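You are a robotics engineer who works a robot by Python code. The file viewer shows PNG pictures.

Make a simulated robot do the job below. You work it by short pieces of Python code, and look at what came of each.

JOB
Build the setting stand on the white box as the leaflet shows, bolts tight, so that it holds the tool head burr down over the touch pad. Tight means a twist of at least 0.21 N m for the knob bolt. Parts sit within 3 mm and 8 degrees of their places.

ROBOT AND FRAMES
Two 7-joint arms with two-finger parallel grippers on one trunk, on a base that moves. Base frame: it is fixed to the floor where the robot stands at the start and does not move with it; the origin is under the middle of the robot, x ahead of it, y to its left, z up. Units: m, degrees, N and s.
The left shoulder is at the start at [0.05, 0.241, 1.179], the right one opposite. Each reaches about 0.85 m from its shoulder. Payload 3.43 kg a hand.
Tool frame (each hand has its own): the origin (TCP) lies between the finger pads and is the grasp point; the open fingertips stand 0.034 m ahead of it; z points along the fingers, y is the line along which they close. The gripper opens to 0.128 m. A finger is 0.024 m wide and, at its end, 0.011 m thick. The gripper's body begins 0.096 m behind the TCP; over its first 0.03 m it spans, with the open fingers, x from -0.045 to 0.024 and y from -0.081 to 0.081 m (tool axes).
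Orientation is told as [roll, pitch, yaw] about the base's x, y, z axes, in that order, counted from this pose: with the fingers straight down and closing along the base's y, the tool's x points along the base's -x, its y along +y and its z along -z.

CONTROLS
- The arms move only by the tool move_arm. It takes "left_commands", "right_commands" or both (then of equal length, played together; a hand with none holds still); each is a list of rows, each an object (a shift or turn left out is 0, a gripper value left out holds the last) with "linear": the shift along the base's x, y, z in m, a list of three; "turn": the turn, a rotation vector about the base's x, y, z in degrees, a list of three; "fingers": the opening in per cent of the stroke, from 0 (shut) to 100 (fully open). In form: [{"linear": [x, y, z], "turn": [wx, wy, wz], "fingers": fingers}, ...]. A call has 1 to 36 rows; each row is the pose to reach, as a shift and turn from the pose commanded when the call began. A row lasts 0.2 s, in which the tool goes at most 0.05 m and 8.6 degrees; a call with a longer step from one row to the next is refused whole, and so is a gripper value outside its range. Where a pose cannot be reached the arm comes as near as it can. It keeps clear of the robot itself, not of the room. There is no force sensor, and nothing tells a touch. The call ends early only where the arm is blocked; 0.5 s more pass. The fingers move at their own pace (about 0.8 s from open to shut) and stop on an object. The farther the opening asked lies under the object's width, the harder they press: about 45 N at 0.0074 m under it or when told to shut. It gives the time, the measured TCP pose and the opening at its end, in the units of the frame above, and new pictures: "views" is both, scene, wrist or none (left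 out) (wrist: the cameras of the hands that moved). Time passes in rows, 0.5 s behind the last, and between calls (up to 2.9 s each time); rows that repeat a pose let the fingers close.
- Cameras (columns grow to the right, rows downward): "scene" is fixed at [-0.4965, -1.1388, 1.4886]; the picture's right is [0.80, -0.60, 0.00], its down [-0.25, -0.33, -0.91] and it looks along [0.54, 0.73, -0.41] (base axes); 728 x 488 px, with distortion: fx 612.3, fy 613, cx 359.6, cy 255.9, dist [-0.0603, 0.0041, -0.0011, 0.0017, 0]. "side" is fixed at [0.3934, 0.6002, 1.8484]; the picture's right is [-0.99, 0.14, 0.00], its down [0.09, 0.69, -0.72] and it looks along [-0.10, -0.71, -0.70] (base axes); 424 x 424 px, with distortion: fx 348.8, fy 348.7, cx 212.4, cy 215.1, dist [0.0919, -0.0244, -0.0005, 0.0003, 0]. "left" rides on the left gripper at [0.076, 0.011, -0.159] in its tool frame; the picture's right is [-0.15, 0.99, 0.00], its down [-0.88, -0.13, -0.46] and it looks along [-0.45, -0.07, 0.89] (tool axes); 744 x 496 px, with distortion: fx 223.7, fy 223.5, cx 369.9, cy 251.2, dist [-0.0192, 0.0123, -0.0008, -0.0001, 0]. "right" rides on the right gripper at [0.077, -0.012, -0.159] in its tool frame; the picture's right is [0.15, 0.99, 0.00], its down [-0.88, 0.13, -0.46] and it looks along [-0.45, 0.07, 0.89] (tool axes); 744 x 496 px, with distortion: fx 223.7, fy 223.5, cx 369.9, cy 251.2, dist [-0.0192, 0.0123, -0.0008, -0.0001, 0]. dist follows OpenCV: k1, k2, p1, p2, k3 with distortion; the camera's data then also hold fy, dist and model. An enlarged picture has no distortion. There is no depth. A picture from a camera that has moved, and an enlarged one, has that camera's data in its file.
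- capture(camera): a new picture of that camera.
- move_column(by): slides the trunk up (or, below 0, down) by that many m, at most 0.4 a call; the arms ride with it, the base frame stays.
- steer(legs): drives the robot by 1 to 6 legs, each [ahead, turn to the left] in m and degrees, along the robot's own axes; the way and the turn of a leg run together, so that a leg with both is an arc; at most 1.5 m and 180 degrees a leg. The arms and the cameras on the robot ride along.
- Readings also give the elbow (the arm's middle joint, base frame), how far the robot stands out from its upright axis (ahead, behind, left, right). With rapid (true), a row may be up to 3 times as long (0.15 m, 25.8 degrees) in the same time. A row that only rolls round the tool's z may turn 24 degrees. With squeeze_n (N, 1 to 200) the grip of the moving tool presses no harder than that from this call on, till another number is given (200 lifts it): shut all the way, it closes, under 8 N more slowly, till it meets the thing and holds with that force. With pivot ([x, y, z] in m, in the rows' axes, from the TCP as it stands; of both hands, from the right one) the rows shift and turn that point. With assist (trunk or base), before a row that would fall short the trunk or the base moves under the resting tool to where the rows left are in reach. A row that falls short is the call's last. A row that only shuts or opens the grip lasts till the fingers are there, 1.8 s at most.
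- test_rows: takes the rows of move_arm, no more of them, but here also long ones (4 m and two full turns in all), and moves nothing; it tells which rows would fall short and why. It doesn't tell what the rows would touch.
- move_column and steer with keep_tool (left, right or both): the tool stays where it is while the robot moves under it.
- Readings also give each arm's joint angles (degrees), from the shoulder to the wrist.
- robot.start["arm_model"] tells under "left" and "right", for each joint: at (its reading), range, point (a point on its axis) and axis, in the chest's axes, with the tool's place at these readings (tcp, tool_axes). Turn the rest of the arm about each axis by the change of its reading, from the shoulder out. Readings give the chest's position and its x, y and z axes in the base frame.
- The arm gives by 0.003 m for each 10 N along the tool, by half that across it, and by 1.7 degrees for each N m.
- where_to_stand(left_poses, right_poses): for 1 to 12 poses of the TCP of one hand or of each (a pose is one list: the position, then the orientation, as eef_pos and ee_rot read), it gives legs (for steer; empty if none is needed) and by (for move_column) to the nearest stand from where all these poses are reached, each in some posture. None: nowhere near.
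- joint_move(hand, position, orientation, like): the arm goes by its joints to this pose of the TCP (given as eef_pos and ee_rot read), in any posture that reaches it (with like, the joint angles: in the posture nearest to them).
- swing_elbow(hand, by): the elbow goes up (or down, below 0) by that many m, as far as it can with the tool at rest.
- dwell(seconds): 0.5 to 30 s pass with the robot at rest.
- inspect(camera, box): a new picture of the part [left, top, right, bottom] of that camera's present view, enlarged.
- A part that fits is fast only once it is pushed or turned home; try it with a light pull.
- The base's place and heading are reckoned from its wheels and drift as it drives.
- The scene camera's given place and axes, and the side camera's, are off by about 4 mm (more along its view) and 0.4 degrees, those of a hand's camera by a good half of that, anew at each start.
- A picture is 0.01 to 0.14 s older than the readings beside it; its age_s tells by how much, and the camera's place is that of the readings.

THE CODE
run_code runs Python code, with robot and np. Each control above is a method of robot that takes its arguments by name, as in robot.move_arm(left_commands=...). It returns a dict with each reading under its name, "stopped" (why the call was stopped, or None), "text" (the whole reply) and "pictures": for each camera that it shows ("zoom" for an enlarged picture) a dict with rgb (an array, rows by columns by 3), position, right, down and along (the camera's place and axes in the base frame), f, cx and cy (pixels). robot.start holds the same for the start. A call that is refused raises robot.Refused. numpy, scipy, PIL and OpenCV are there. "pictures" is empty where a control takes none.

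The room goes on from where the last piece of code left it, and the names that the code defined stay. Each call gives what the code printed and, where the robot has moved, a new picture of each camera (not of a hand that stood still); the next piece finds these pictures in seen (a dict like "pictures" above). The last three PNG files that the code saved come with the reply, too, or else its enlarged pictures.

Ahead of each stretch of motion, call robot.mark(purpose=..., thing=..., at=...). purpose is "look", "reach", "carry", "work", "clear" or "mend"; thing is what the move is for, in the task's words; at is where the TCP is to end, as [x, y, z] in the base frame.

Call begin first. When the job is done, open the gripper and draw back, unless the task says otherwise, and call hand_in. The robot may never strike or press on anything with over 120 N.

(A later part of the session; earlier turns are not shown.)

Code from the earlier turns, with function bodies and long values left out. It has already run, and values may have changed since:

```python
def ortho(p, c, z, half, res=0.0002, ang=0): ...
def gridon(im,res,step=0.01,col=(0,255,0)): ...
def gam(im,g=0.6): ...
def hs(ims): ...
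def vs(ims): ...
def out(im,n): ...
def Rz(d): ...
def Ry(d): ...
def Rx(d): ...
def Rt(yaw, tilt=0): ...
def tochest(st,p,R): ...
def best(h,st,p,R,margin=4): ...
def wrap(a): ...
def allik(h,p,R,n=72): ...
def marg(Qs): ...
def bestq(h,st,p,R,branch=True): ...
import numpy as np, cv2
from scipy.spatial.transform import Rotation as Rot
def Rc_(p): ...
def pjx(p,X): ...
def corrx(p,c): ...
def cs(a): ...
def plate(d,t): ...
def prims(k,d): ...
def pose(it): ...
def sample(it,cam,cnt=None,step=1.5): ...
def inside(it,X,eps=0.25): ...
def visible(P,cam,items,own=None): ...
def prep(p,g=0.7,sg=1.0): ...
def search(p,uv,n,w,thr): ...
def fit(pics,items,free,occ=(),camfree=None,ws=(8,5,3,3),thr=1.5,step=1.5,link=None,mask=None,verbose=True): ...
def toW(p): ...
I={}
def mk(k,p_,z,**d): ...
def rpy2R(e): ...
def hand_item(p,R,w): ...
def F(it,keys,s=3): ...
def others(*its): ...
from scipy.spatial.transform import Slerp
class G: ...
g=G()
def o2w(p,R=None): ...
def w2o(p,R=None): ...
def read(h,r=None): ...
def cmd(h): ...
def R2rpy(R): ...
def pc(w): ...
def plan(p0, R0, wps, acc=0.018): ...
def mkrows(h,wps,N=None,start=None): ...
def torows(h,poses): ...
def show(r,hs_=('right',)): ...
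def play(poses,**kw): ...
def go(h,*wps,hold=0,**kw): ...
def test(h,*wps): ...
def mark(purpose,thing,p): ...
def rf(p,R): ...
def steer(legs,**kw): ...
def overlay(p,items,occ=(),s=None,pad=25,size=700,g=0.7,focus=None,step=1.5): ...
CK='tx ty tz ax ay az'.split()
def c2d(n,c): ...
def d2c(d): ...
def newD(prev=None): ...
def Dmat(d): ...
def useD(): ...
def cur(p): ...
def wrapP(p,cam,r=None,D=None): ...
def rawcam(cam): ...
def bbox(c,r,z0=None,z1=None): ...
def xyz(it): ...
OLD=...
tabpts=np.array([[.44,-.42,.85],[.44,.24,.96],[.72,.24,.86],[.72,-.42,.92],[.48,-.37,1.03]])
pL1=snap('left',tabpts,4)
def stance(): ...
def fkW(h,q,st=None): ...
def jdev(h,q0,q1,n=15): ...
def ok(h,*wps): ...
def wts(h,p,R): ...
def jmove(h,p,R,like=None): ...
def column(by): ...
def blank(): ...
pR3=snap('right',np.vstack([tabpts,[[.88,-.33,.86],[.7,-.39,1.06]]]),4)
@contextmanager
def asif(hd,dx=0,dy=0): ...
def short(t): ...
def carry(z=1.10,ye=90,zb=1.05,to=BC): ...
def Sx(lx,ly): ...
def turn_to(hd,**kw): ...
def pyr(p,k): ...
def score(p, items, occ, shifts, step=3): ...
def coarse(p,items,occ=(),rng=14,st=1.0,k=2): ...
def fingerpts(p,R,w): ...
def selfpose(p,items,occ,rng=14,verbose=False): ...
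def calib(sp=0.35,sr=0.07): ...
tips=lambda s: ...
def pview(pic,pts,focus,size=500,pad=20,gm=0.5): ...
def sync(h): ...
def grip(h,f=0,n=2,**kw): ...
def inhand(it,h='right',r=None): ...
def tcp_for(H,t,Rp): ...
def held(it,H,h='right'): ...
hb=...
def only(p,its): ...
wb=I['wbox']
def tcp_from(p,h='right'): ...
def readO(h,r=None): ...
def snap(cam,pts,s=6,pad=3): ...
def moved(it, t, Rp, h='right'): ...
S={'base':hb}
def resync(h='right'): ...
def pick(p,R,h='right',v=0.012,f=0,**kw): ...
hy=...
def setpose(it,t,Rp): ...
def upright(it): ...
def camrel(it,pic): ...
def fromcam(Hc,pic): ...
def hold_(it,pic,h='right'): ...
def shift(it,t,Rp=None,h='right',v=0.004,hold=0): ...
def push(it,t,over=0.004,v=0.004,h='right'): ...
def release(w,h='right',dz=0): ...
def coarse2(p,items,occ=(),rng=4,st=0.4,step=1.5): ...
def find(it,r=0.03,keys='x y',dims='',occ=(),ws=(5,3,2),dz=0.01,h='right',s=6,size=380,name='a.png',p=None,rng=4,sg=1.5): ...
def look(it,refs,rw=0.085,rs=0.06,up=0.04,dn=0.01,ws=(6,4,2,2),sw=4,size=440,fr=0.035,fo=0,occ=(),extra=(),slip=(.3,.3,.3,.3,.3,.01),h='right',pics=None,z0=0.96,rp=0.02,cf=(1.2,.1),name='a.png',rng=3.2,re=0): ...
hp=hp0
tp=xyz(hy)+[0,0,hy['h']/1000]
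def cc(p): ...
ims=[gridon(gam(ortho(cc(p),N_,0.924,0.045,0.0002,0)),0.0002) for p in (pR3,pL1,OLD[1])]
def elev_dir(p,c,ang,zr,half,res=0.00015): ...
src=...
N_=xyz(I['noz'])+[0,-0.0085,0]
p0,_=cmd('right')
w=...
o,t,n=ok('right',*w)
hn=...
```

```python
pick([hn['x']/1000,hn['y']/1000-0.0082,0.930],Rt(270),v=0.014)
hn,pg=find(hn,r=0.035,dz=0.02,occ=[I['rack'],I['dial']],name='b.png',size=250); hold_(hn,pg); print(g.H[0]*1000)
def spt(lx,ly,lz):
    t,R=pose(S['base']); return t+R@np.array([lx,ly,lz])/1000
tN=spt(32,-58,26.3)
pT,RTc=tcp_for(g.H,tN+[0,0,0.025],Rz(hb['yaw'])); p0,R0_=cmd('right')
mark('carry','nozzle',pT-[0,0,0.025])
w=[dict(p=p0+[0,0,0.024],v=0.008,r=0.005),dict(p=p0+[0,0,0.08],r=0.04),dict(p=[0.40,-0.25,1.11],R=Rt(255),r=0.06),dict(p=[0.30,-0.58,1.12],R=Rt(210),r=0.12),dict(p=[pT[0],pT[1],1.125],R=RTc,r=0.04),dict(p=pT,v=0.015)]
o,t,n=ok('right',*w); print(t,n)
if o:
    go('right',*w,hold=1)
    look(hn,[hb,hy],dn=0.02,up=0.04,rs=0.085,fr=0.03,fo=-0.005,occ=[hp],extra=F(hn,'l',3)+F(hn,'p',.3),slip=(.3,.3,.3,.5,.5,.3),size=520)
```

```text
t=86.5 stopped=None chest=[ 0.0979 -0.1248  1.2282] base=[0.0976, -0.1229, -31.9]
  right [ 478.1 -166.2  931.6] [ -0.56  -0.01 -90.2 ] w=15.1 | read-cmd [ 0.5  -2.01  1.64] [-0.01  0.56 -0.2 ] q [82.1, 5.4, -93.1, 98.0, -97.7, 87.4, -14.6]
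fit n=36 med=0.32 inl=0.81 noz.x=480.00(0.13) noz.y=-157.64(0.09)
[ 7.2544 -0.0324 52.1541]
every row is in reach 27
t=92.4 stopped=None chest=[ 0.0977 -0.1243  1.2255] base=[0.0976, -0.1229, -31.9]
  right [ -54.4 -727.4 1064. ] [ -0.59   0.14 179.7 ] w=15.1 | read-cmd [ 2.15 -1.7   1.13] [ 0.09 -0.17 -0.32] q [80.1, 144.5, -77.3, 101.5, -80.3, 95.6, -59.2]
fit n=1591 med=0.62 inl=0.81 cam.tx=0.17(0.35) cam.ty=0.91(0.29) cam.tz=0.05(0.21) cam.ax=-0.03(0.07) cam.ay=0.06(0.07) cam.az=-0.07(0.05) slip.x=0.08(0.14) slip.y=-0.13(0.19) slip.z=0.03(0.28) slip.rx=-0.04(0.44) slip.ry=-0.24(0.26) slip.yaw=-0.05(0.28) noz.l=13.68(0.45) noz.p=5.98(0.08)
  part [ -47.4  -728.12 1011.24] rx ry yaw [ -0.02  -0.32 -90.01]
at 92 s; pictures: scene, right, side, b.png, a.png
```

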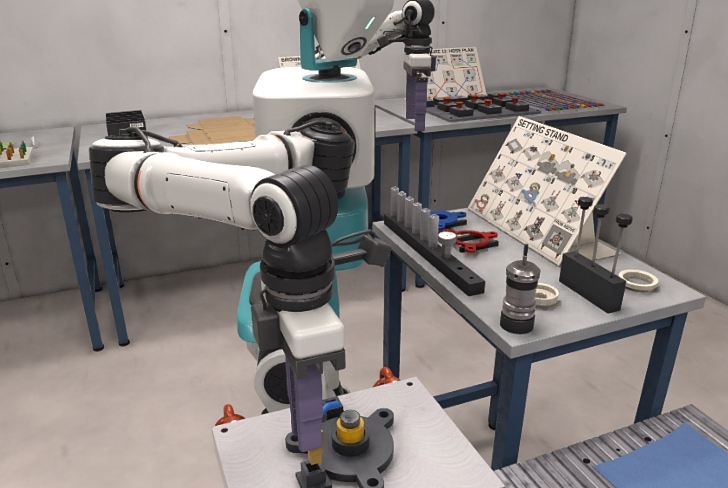

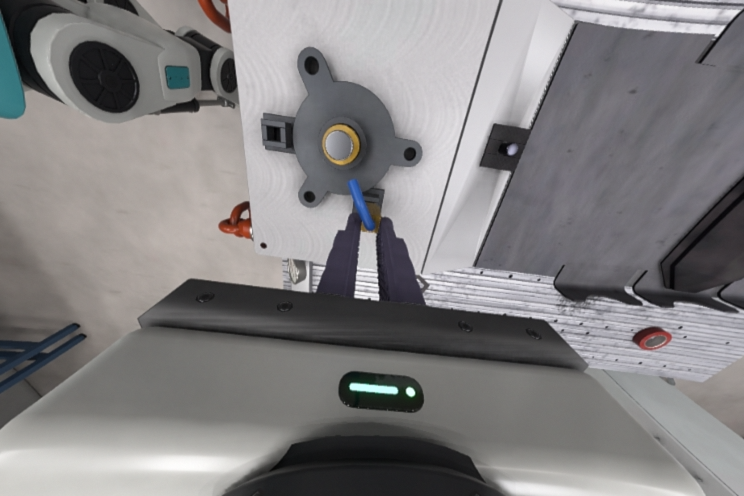

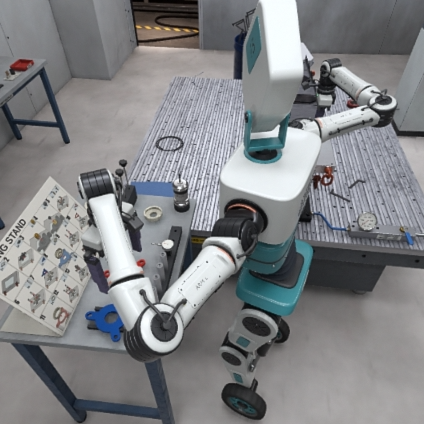

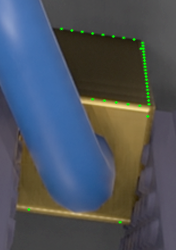

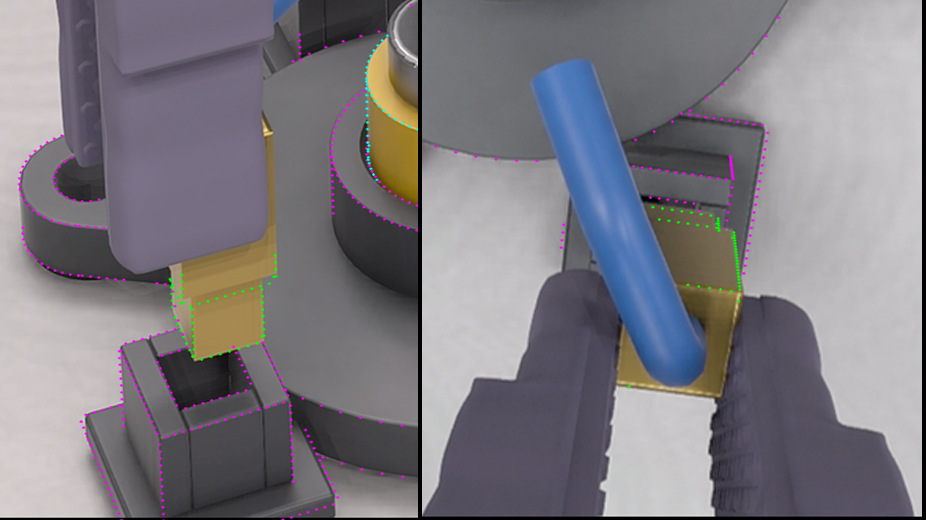

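```python
import inspect as _i
def look(it,refs,rw=0.085,rs=0.06,up=0.04,dn=0.01,ws=(6,4,2,2),sw=4,size=440,fr=0.035,fo=0,occ=(),extra=(),slip=(.3,.3,.3,.3,.3,.01),h='right',pics=None,z0=0.96,rp=0.02,cf=(1.2,.1),name='a.png',rng=3.2,re=0,depth=0):
    c=xyz(S['base'])
    if pics is None:
        t=xyz(held(it,g.H,h))
        pw_=snap(h,np.vstack([bbox(c,rw,z0,z0+0.03),bbox(t,rp,t[2]-dn,t[2]+up)]),sw)
        ps_=snap('scene',np.vstack([bbox(c,rs,z0,z0+0.03),bbox(t,rp,t[2]-dn,t[2]+up)]),6)
    else: ps_,pw_=pics
    A=dict(k='cal',n='cam',**{k:0 for k in CK}); SL=dict(k='cal',n='slip',x=0,y=0,z=0,rx=0,ry=0,yaw=0,d=0)
    def link():
        pw_['adj']=d2c(A); t,Rp=fromcam((g.Hc[0]*(1+SL['d']/1000/np.linalg.norm(g.Hc[0])),g.Hc[1]),pw_); M=Rot.from_rotvec(np.radians([SL['rx'],SL['ry'],SL['yaw']])).as_matrix(); pv=t+Rp@g.piv
        setpose(it,pv+M@(t-pv)+xyz(SL),M@Rp)
    link()
    if re:
        sh=coarse2(pw_,[it],occ,re,0.3); it['x']+=sh[0]; it['y']+=sh[1]; g.Hc=camrel(it,pw_); print('re',sh)
    sh=coarse2(pw_,list(refs),[it]+list(occ),rng,max(0.4,rng/10),3); A.update(zip(CK[:3],Rc_(cur(pw_)).T@(-sh))); link()
    if depth:
        u=xyz(it)-cur(pw_)['position']; u/=np.linalg.norm(u); ds=np.arange(-3,3.01,0.25); s_=score(ps_,[it],list(refs)+list(occ),[d*u for d in ds],1.0); SL['d']=float(ds[s_.argmax()]); link()
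    fit([ps_,pw_],list(refs)+[it],F(A,'tx ty tz',cf[0])+F(A,'ax ay az',cf[1])+[(SL,k,s) for k,s in zip('x y z rx ry yaw'.split(),slip)]+([(SL,'d',depth)] if depth else [])+list(extra),occ=occ,link=link,ws=ws)
    g.Hc=camrel(it,pw_); g.raw=(ps_,pw_)
    print('  part',(xyz(it)*1000).round(2),'rx ry yaw',np.round([it['rx'],it['ry'],it['yaw']],2))
    out(hs([overlay(c_,[it]+list(refs),occ=occ,size=size,focus=bbox(xyz(it)+[0,0,fo],fr)) for c_ in (ps_,pw_)]),name)
hn['l']=15.5
look(hn,[hb,hy],pics=g.raw,fr=0.025,fo=0,occ=[hp],extra=F(hn,'l',2)+F(hn,'p',.3),slip=(.3,.3,.3,.5,.5,.3),size=560,depth=1.5)
print(tN)
```

```text
fit n=1595 med=0.62 inl=0.82 cam.tx=0.15(0.35) cam.ty=0.95(0.30) cam.tz=0.09(0.21) cam.ax=-0.02(0.07) cam.ay=0.06(0.07) cam.az=-0.05(0.05) slip.x=-0.05(0.15) slip.y=-0.06(0.17) slip.z=0.02(0.28) slip.rx=0.12(0.42) slip.ry=0.10(0.29) slip.yaw=-0.04(0.28) slip.d=-0.56(0.51) noz.l=14.26(0.44) noz.p=5.98(0.08)
  part [ -47.35 -728.1  1011.77] rx ry yaw [  0.1   -0.23 -90.06]
[-0.0493 -0.7252  0.9857]
at 92 s; pictures: a.png
```

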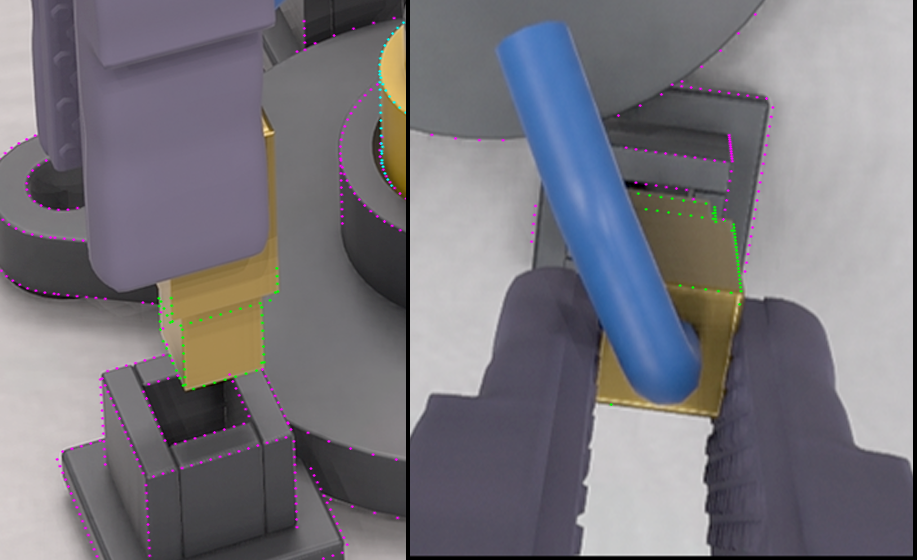

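```python
shift(hn,tN+[0,0,hn['l']/1000+0.0015],Rz(hb['yaw']),v=0.005)
look(hn,[hb,hy],dn=0.02,up=0.04,rs=0.085,fr=0.022,fo=-0.005,occ=[hp],extra=F(hn,'l',.5),size=500)
```

```text
t=93.2 stopped=None chest=[ 0.0976 -0.1243  1.2255] base=[0.0976, -0.1229, -31.9]
  right [ -57.2 -723.8 1053.6] [  -0.59    0.04 -179.7 ] w=15.1 | read-cmd [ 1.07 -1.18  1.01] [ 0.19 -0.3   0.02] q [80.9, 145.3, -79.2, 102.4, -81.1, 94.3, -59.9]
fit n=1612 med=0.68 inl=0.80 cam.tx=1.00(0.33) cam.ty=0.68(0.27) cam.tz=0.86(0.19) cam.ax=0.02(0.07) cam.ay=0.09(0.07) cam.az=-0.09(0.05) slip.x=0.06(0.12) slip.y=-0.03(0.14) slip.z=0.01(0.23) slip.rx=0.02(0.26) slip.ry=-0.05(0.21) slip.yaw=-0.00(0.01) noz.l=14.18(0.29)
  part [ -49.87 -725.1  1001.22] rx ry yaw [  0.17  -0.22 -89.51]
at 93 s; pictures: scene, right, side, a.png
```

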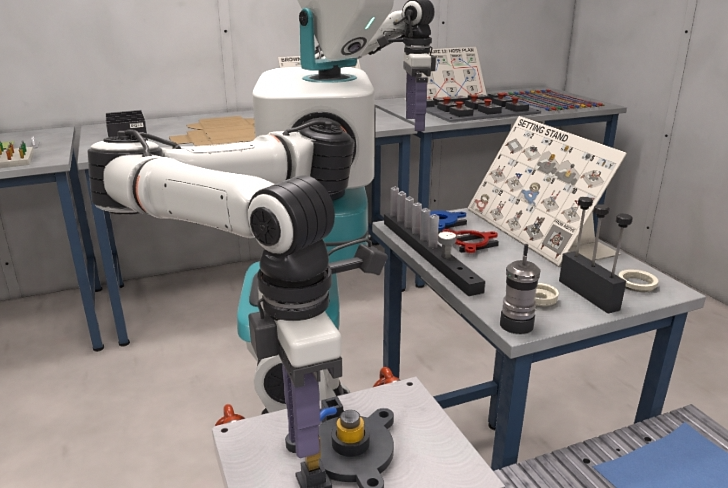

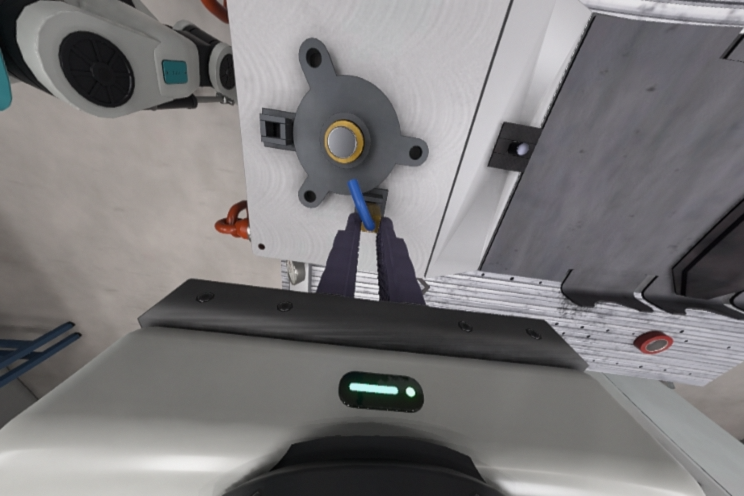

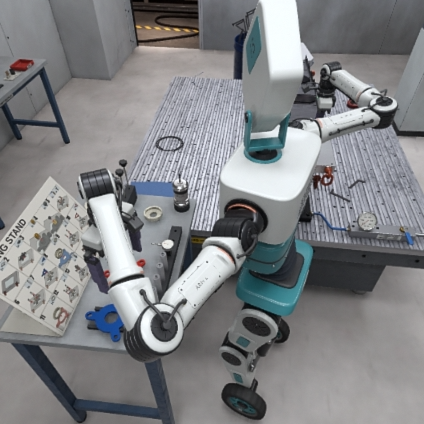

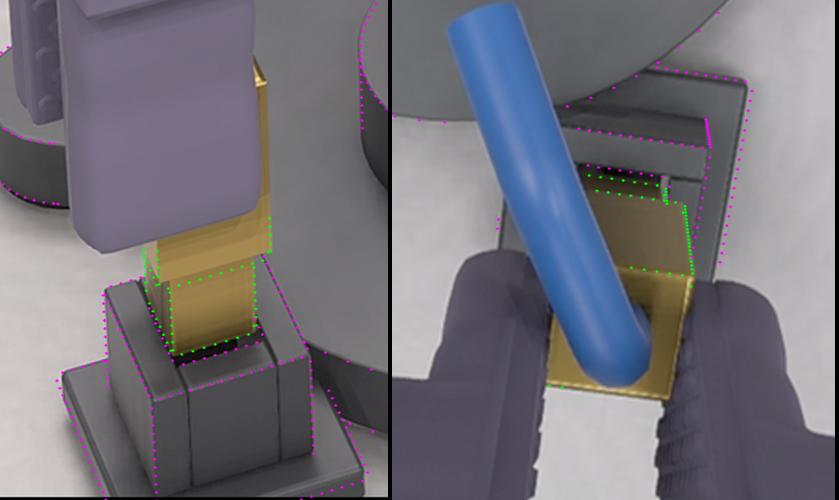

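```python
mark('work','nozzle',cmd('right')[0]-[0,0,0.016])
push(hn,tN,over=0.0045)
look(hn,[hb,hy],dn=0.02,up=0.04,rs=0.085,fr=0.028,fo=0.005,occ=[hp],extra=F(hb,'x y',1)+F(hb,'yaw',.5),slip=(.3,.3,1,.5,.5,.3),size=440)
```

```text
t=94.8 stopped=None chest=[ 0.0983 -0.125   1.2274] base=[0.0976, -0.1229, -31.9]
  right [ -55.9 -723.5 1036.4] [  -0.29    0.14 -179.9 ] w=15.0 | read-cmd [ 1.78 -0.81  3.83] [-0.11 -0.4  -0.18] q [83.0, 145.2, -82.3, 103.1, -83.3, 92.5, -59.6]
fit n=1405 med=0.56 inl=0.80 cam.tx=0.56(0.27) cam.ty=1.26(0.23) cam.tz=0.58(0.17) cam.ax=-0.01(0.07) cam.ay=0.01(0.07) cam.az=0.05(0.05) slip.x=0.19(0.13) slip.y=-0.08(0.15) slip.z=0.71(0.26) slip.rx=0.08(0.44) slip.ry=-0.16(0.34) slip.yaw=-0.01(0.28) base.x=8.62(0.04) base.y=-692.72(0.05) base.yaw=-89.83(0.04)
  part [ -49.01 -724.88  985.66] rx ry yaw [ -0.09  -0.37 -89.82]
at 95 s; pictures: scene, right, side, a.png
```

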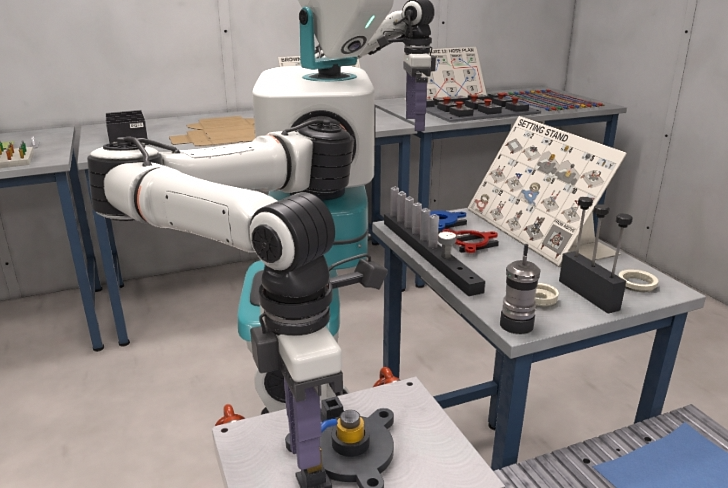

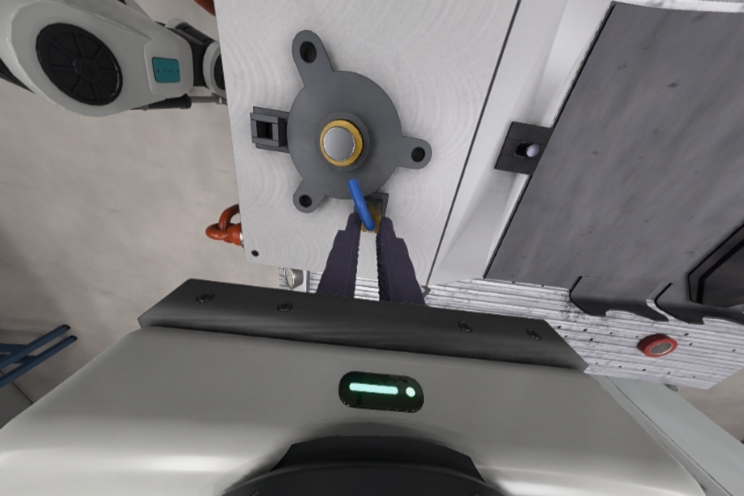

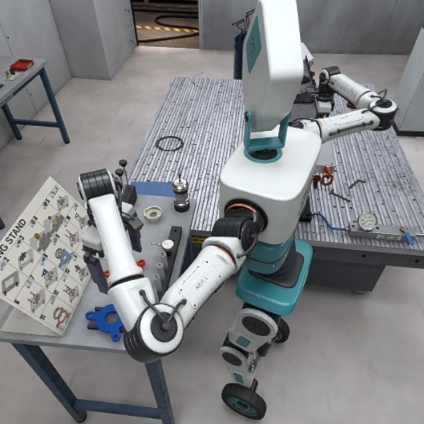

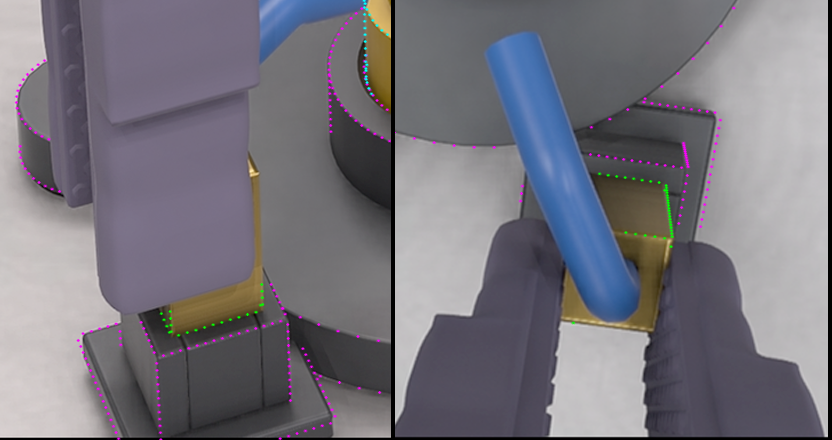

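```python
S['noz']=hn; hn.update(rx=0,ry=0)
mark('clear','nozzle',cmd('right')[0]+[0,0,0.06])
release(0.030,dz=0.0035)
I['dial'].update(yaw=0,z=879.7,h=40.3,H=55.8,R=19.9,w=8,l=14.5)
D_=xyz(I['dial']); p0,_=cmd('right')
mark('reach','dial gauge',[D_[0],D_[1],0.955])
w=[dict(p=p0+[0,0,0.065],r=0.03,v=0.035),dict(p=[0.33,-0.53,1.11],R=Rt(180),r=0.12,f=pc(0.054)),dict(p=[0.43,-0.2,1.08],r=0.07),dict(p=[D_[0],D_[1],1.03],r=0.03),dict(p=[D_[0],D_[1],0.98],v=0.025)]
o,t,n=ok('right',*w); print(t,n)
if o:
    go('right',*w)
    hd_,p1=find(I['dial'],r=0.04,dz=0.035,occ=[I['rack']],dims='R',size=500)
```

```text
t=95.7 stopped=None chest=[ 0.098  -0.1255  1.2271] base=[0.0976, -0.1229, -31.9]
  right [ -55.7 -723.5 1036.3] [  -0.69   -0.36 -179.8 ] w=30.0 | read-cmd [ 2.07 -0.74  0.23] [ 0.28  0.1  -0.08] q [82.6, 145.0, -82.2, 103.2, -83.3, 92.7, -59.2]
every row is in reach 24
t=100.9 stopped=None chest=[ 0.0981 -0.1231  1.2318] base=[0.0976, -0.1229, -31.9]
  right [477.1 -94.5 981.9] [  0.01   0.04 179.7 ] w=54.0 | read-cmd [-0.94 -2.35  1.92] [-0.01 -0.04 -0.3 ] q [88.8, -6.9, -91.2, 90.3, -91.1, 89.0, 79.7]
fit n=111 med=0.28 inl=0.91 dial.x=476.81(0.06) dial.y=-92.72(0.05) dial.R=19.72(0.04)
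at 101 s; pictures: scene, right, side, a.png
```

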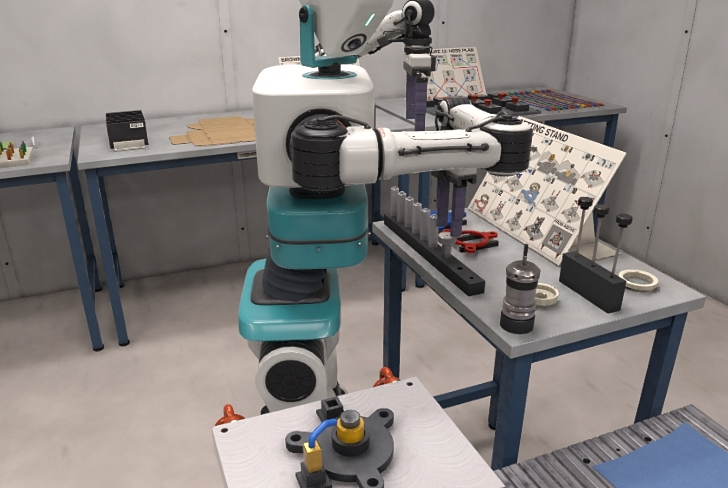

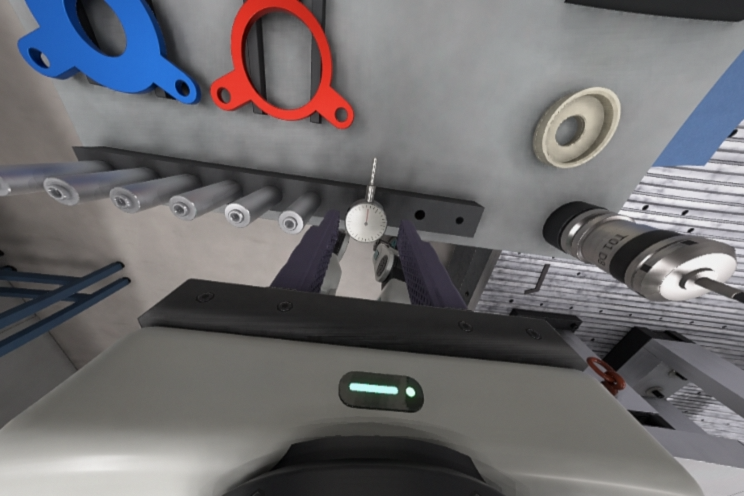

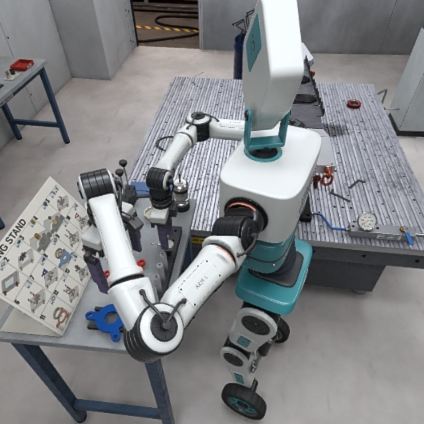

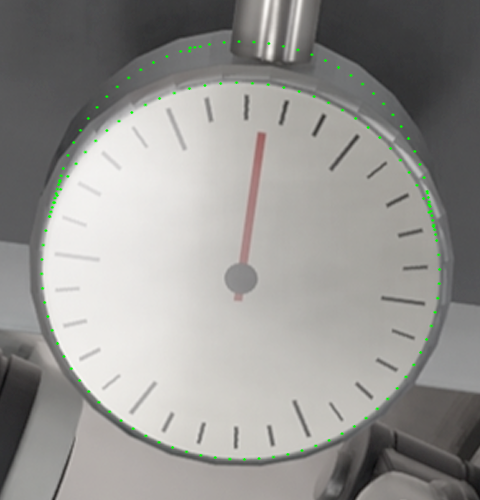

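```python
src=src.replace("('t',0,0,d['R'],0,d['h'],d['H'],'Oos'),('b',42,0,14,d['pr'],d['pz']-.05,d['pz']+.05,0,0,'')","('t',0,0,d['R'],0,d['h'],d['H'],'O'),('t',0,0,d['Ro'],0,d['h'],d['H']-1,'os'),('b',46,0,9,d['pr'],d['pz']-.05,d['pz']+.05,0,0,'X'),('b',27,0,7,3.5,d['pz']-3,d['pz']+3,0,0,'')"); open('vis.py','w').write(src); exec(src)
hd_.update(Ro=21,R=19.8,pr=2,pz=48)
fit([p1],[hd_],F(hd_,'x y',1)+F(hd_,'yaw',1)+F(hd_,'Ro R pr',.3),occ=[I['rack']],ws=(4,3,2))
pick([hd_['x']/1000,hd_['y']/1000,0.955],Rt(180))
hd_,pg=find(hd_,r=0.055,dz=0.035,occ=[I['rack']],keys='x y yaw',name='b.png',size=300); hold_(hd_,pg); print(g.H[0]*1000)
psn=snap('scene',bbox(xyz(hb),0.085,0.96,1.01),6); fit([psn],[hb],F(hb,'x y yaw',2),occ=[hy,hp,hn],ws=(4,3,2))
tD=spt(-66,0,26.3)
pT,RTc=tcp_for(g.H,tD+[0,0,0.021],Rz(hb['yaw'])); p0,R0_=cmd('right')
mark('carry','dial gauge',pT-[0,0,0.021])
w=[dict(p=p0+[0,0,0.022],v=0.008,r=0.005),dict(p=p0+[0,-0.005,0.08],r=0.04),dict(p=[0.38,-0.25,1.11],R=Rt(170),r=0.08),dict(p=[0.28,-0.56,1.115],R=Rt(125),r=0.12),dict(p=[pT[0],pT[1],1.11],R=RTc,r=0.02),dict(p=pT,v=0.015)]
o,t,n=ok('right',*w); print(t,n)
if o:
    go('right',*w,hold=1)
    look(hd_,[hb,hy],dn=0.02,up=0.06,rs=0.085,rp=0.05,fr=0.042,fo=0.017,occ=[hp,hn],extra=F(hd_,'l',1.5)+F(hd_,'p',.2),slip=(.3,.3,.3,.5,.5,.3),size=600,depth=1.2)
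```

```text
fit n=161 med=0.26 inl=0.92 dial.x=476.81(0.06) dial.y=-92.74(0.05) dial.yaw=-0.03(0.16) dial.Ro=20.97(0.08) dial.R=19.72(0.04) dial.pr=1.96(0.11)
t=102.9 stopped=None chest=[ 0.098  -0.1231  1.2318] base=[0.0976, -0.1229, -31.9]
  right [477.4 -91.1 955.1] [  -0.09    0.14 -179.7 ] w=40.7 | read-cmd [0.62 1.65 0.12] [ 0.09 -0.14  0.3 ] q [86.4, -7.5, -93.8, 89.8, -93.6, 86.5, 79.5]
fit n=141 med=0.52 inl=0.78 dial.x=477.15(0.06) dial.y=-92.64(0.06) dial.yaw=0.06(0.15)
[-0.5979  0.2425 74.1812]
fit n=652 med=0.63 inl=0.87 base.x=8.58(0.03) base.y=-692.91(0.05) base.yaw=-89.80(0.03)
right hand would fall short: row 23 (row 23: joint 2, 6 at its end (1 is at the shoulder); short by 0.009 m and 0.0 degrees; another posture of the arm reaches the last pose; with assist the robot looks for a place from which the rows are in reach) 23
at 103 s; pictures: scene, right, side, b.png
```

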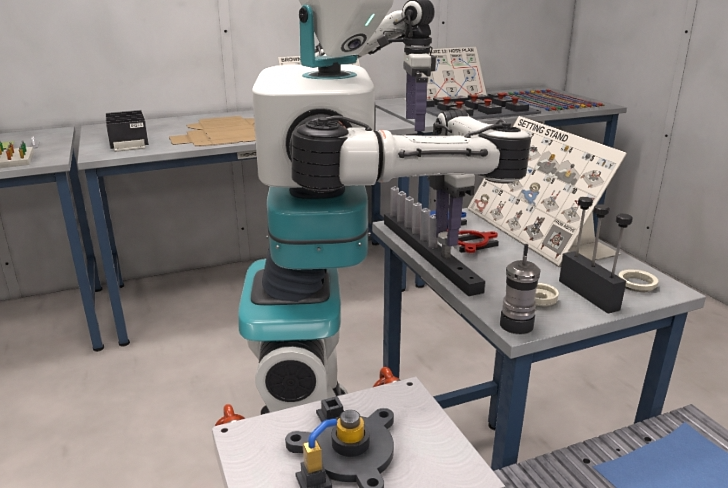

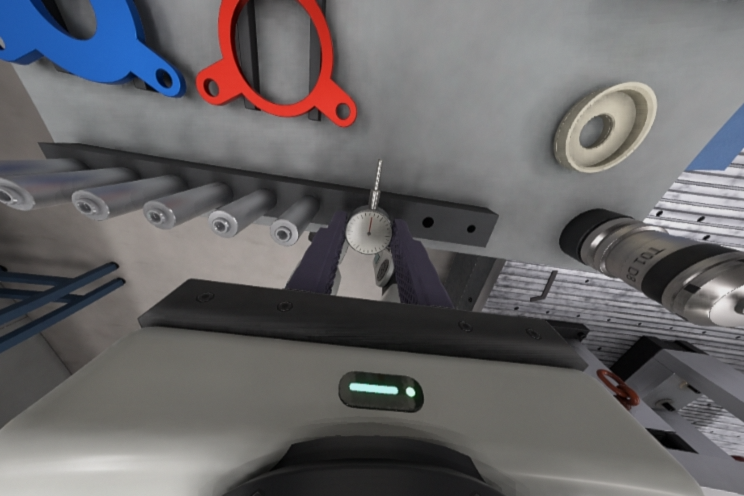

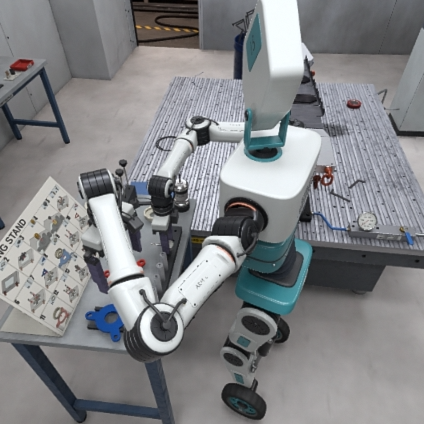

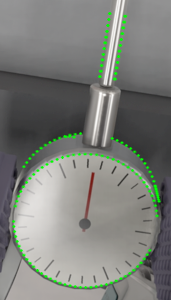

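```python
def turn_to(hd,**kw):
    s=stance(); h0=g.last['robot x, y, heading'][2]; r=steer([[0,float(hd-s[2])]],**kw); g.D=newD(g.D); g.D['yaw']+=g.ky*(r['robot x, y, heading'][2]-h0); useD(); print('stance',np.round(stance(),4)); return r
g.ky=0.015
def localize(items,occ,pts,h='right',s=2.5,rng=10,p=None):
    p=p or snap(h,pts,s); d0=dict(g.D); sh,sc_=coarse(p,items,occ,rng=rng,k=1); g.D['x']-=sh[0]; g.D['y']-=sh[1]
    fit([p],items,F(g.D,'x y',4)+F(g.D,'yaw',.6),occ,camfree={0:[.0005]*3+[.001]*3},ws=(7,4,3,2),step=3); useD(); print('  D change',[round(g.D[k]-d0[k],2) for k in('x','y','yaw')],'score',sc_,'stance',np.round(stance(),4)); return p
wlift=[dict(p=p0+[0,0,0.022],v=0.008,r=0.005),dict(p=p0+[0,-0.005,0.08],r=0.04),dict(p=[0.42,-0.17,1.10],R=Rt(175))]
mark('carry','dial gauge',pT-[0,0,0.021])
go('right',*wlift)
def wcarry(pT,RTc,z=1.115): return [dict(p=[0.27,-0.55,z],R=Slerp([0,1],Rot.from_matrix([cmd('right')[1],RTc]))(0.6).as_matrix(),r=0.12),dict(p=[pT[0],pT[1],z],R=RTc,r=0.02),dict(p=pT,v=0.015)]
for hdg in (-26,-30,-35):
    with asif(hdg): print(hdg,short(ok('right',*wcarry(pT,RTc),dict(p=pT-[0,0,0.03]))[1]))
```

```text
t=105.0 stopped=None chest=[ 0.0982 -0.1231  1.2318] base=[0.0976, -0.1229, -31.9]
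  right [ 421.6 -166.2 1097.7] [ -0.29   0.24 175.  ] w=40.7 | read-cmd [ 1.65  3.81 -2.3 ] [ 0.27 -0.27 -0.  ] q [98.9, 7.6, -78.1, 109.2, -77.3, 99.0, 90.8]
-26 every row is in reach
-30 every row is in reach
-35 every row is in reach
at 105 s; pictures: scene, right, side
```

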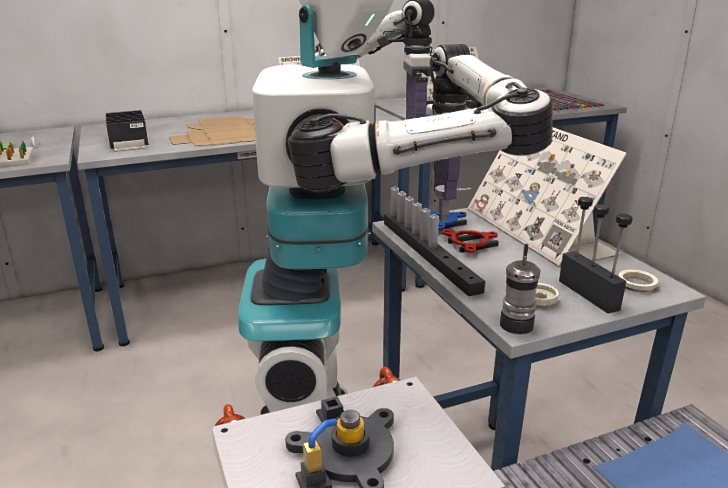

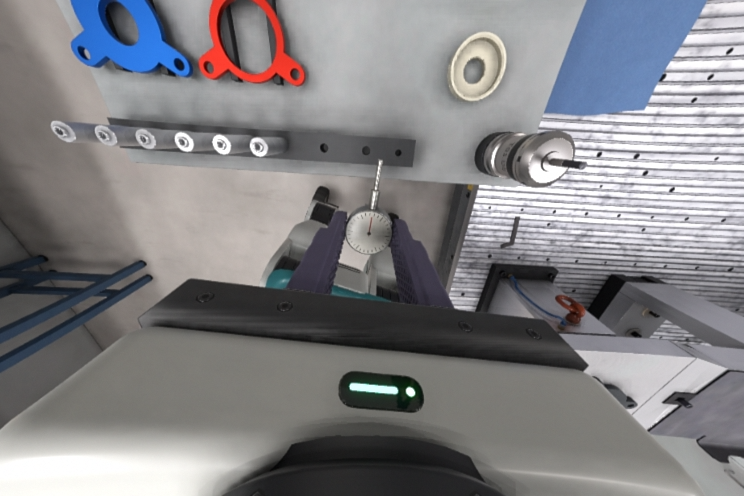

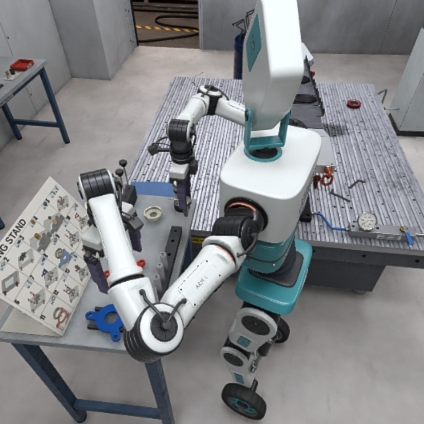

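```python
turn_to(-32)
lnd=[I[k] for k in 'red blue cup rack brack s1 s2 s3 s4 s5 s6 holder'.split()]
localize(lnd+[wb],[I['tool'],I['table'],held(hd_,g.H)],np.vstack([tabpts,[[.15,-.58,.96],[.15,-.7,.96]]]),s=2)
resync()
w=wcarry(pT,RTc); o,t,n=ok('right',*w); print(t,n)
if o:
    go('right',*w,hold=1)
    look(hd_,[hb,hy],dn=0.02,up=0.06,rs=0.085,rp=0.05,fr=0.042,fo=0.017,occ=[hp,hn],extra=F(hd_,'l',1.5)+F(hd_,'p',.2),slip=(.3,.3,.3,.5,.5,.3),size=600,depth=1.2,rng=5,cf=(1.5,.2))
    print(tD)
```

```text
t=106.5 stopped=None chest=[ 0.098  -0.1234  1.2318] base=[0.1037, -0.1247, -45.6]
  left [ 572.7   67.6 1167.5] [  0.21  -0.14 -30.6 ] w=127.8 | read-cmd [0. 0. 0.] [0. 0. 0.] q [156.4, 83.8, -122.7, 122.2, -65.7, 114.5, -137.3]
  right [ 398.2 -236.9 1096.9] [ -0.3    0.24 161.3 ] w=40.7 | read-cmd [0. 0. 0.] [0. 0. 0.] q [98.9, 7.6, -78.1, 109.2, -77.4, 99.0, 90.6]
stance [  0.1219  -0.1015 -31.7076   1.2312]
fit n=1837 med=0.28 inl=0.92 D.x=-4.14(0.57) D.y=-6.21(0.67) D.yaw=-0.97(0.06)
  cam 0 [-0.02  0.05 -0.1 ] [0.038 0.015 0.01 ]
  D change [np.float64(0.0), np.float64(1.02), np.float64(-0.11)] score 1.74 stance [  0.1219  -0.1005 -31.8184   1.2312]
every row is in reach 17
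t=110.3 stopped=None chest=[ 0.0983 -0.1233  1.2268] base=[0.1037, -0.1247, -45.6]
  right [   6.7 -625.8 1082.4] [ 0.06  0.41 90.58] w=40.7 | read-cmd [-1.82  1.55  1.53] [-0.28  0.09  0.12] q [80.5, 126.4, -65.5, 127.1, -75.5, 99.7, 60.6]
fit n=1776 med=0.49 inl=0.85 cam.tx=1.02(0.22) cam.ty=-1.10(0.25) cam.tz=-1.56(0.22) cam.ax=0.11(0.06) cam.ay=-0.14(0.05) cam.az=0.11(0.04) slip.x=0.16(0.06) slip.y=0.20(0.11) slip.z=-0.07(0.28) slip.rx=-0.14(0.15) slip.ry=-0.08(0.10) slip.yaw=-0.18(0.10) slip.d=-0.18(0.39) dial.l=16.13(0.25) dial.p=6.01(0.08)
  part [   6.52 -628.38 1007.53] rx ry yaw [ -0.4   -0.05 -90.14]
[ 0.0083 -0.6269  0.9857]
at 110 s; pictures: scene, right, left, side, a.png
```

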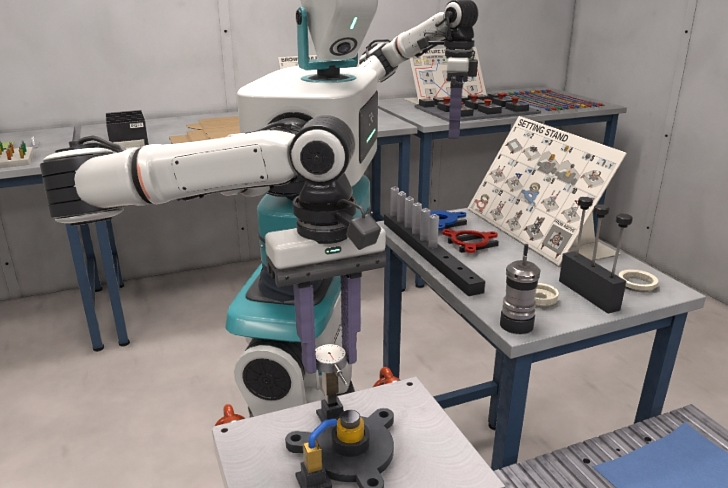

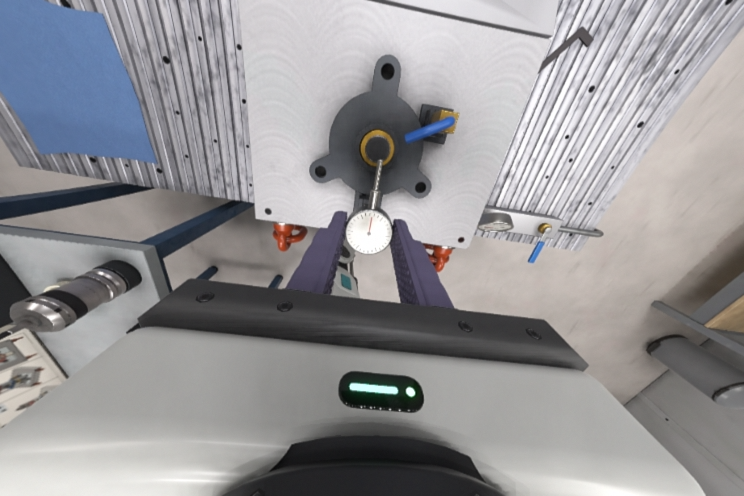

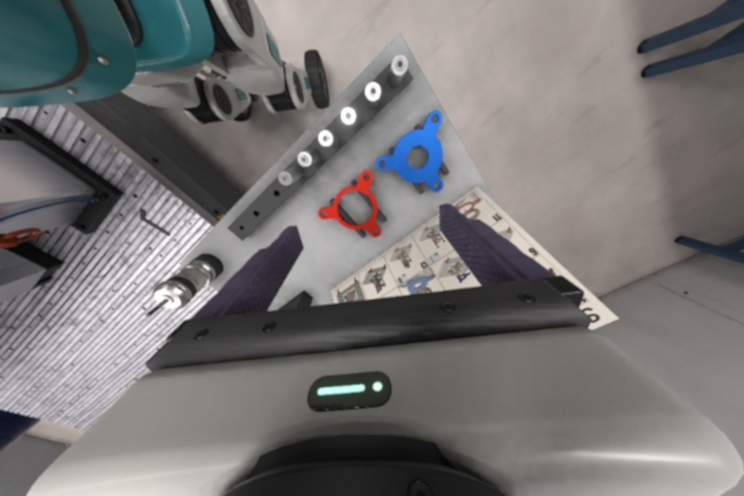

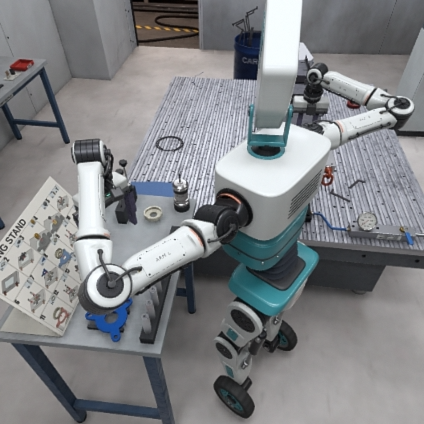

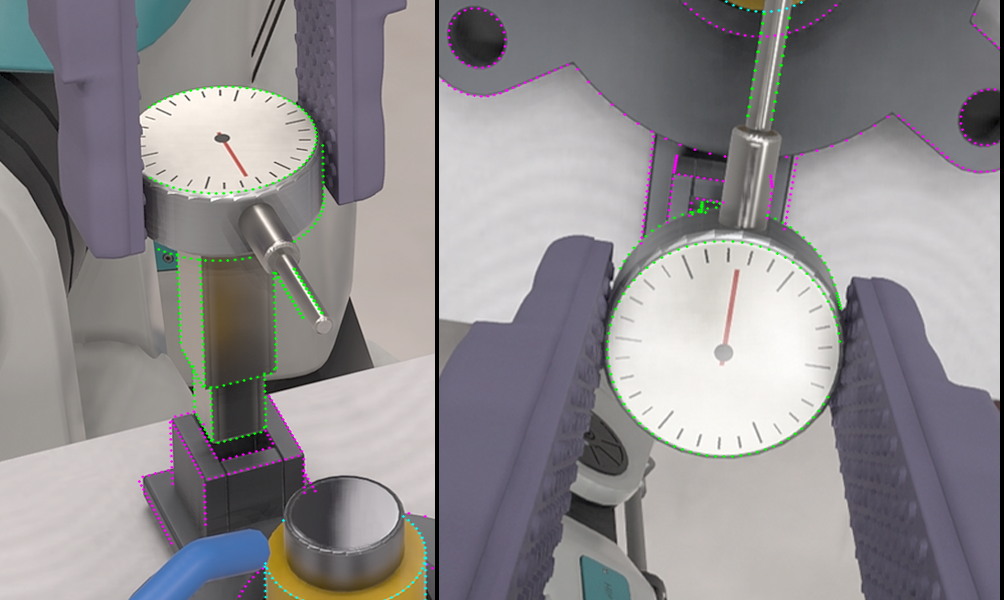

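```python
g.ky=0.023
shift(hd_,tD+[0,0,hd_['l']/1000+0.0013],Rz(hb['yaw']),v=0.004)
kw=dict(dn=0.02,up=0.06,rs=0.085,rp=0.05,fr=0.042,fo=0.017,occ=[hp,hn],size=450,cf=(1.5,.2))
look(hd_,[hb,hy],**kw)
e=(xyz(hd_)-tD)[:2]*1000; print('err',e)
if np.abs(e).max()<0.9:
    mark('work','dial gauge',cmd('right')[0]-[0,0,0.0175])
    push(hd_,tD,over=0.004)
    look(hd_,[hb,hy],extra=F(hb,'x y',1)+F(hb,'yaw',.5),slip=(.3,.3,1,.5,.5,.3),name='b.png',**kw)
```

```text
t=111.0 stopped=None chest=[ 0.0984 -0.1234  1.2267] base=[0.1037, -0.1247, -45.6]
  right [   9.4 -624.8 1078.1] [-0.24 -0.29 90.98] w=40.7 | read-cmd [-1.05  1.56  1.62] [ 0.02 -0.25  0.18] q [80.4, 126.3, -66.5, 127.1, -75.5, 98.9, 60.2]
fit n=1810 med=0.53 inl=0.82 cam.tx=1.75(0.22) cam.ty=-2.62(0.26) cam.tz=-1.77(0.17) cam.ax=0.05(0.06) cam.ay=0.09(0.05) cam.az=-0.02(0.04) slip.x=0.10(0.05) slip.y=0.04(0.10) slip.z=0.02(0.19) slip.rx=0.08(0.13) slip.ry=-0.11(0.09) slip.yaw=-0.00(0.01)
  part [   8.93 -627.4  1003.16] rx ry yaw [  0.35  -0.37 -89.45]
err [ 0.5777 -0.4876]
t=112.6 stopped=None chest=[ 0.0979 -0.1233  1.2272] base=[0.1037, -0.1247, -45.6]
  right [   9.4 -624.4 1061. ] [-0.24  0.01 91.08] w=40.7 | read-cmd [-0.46  1.48  5.98] [-0.28 -0.26  0.28] q [80.0, 127.2, -70.2, 128.3, -77.8, 95.2, 59.9]
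fit n=1677 med=0.52 inl=0.82 cam.tx=0.90(0.26) cam.ty=-2.69(0.24) cam.tz=-0.71(0.18) cam.ax=0.04(0.06) cam.ay=0.15(0.06) cam.az=-0.05(0.05) slip.x=0.04(0.06) slip.y=0.01(0.11) slip.z=-0.14(0.23) slip.rx=-0.07(0.17) slip.ry=-0.17(0.15) slip.yaw=-0.22(0.10) base.x=8.65(0.03) base.y=-692.80(0.05) base.yaw=-89.80(0.04)
  part [   8.69 -626.62  985.08] rx ry yaw [ -0.09  -0.53 -89.67]
at 113 s; pictures: scene, right, side, a.png, b.png
```

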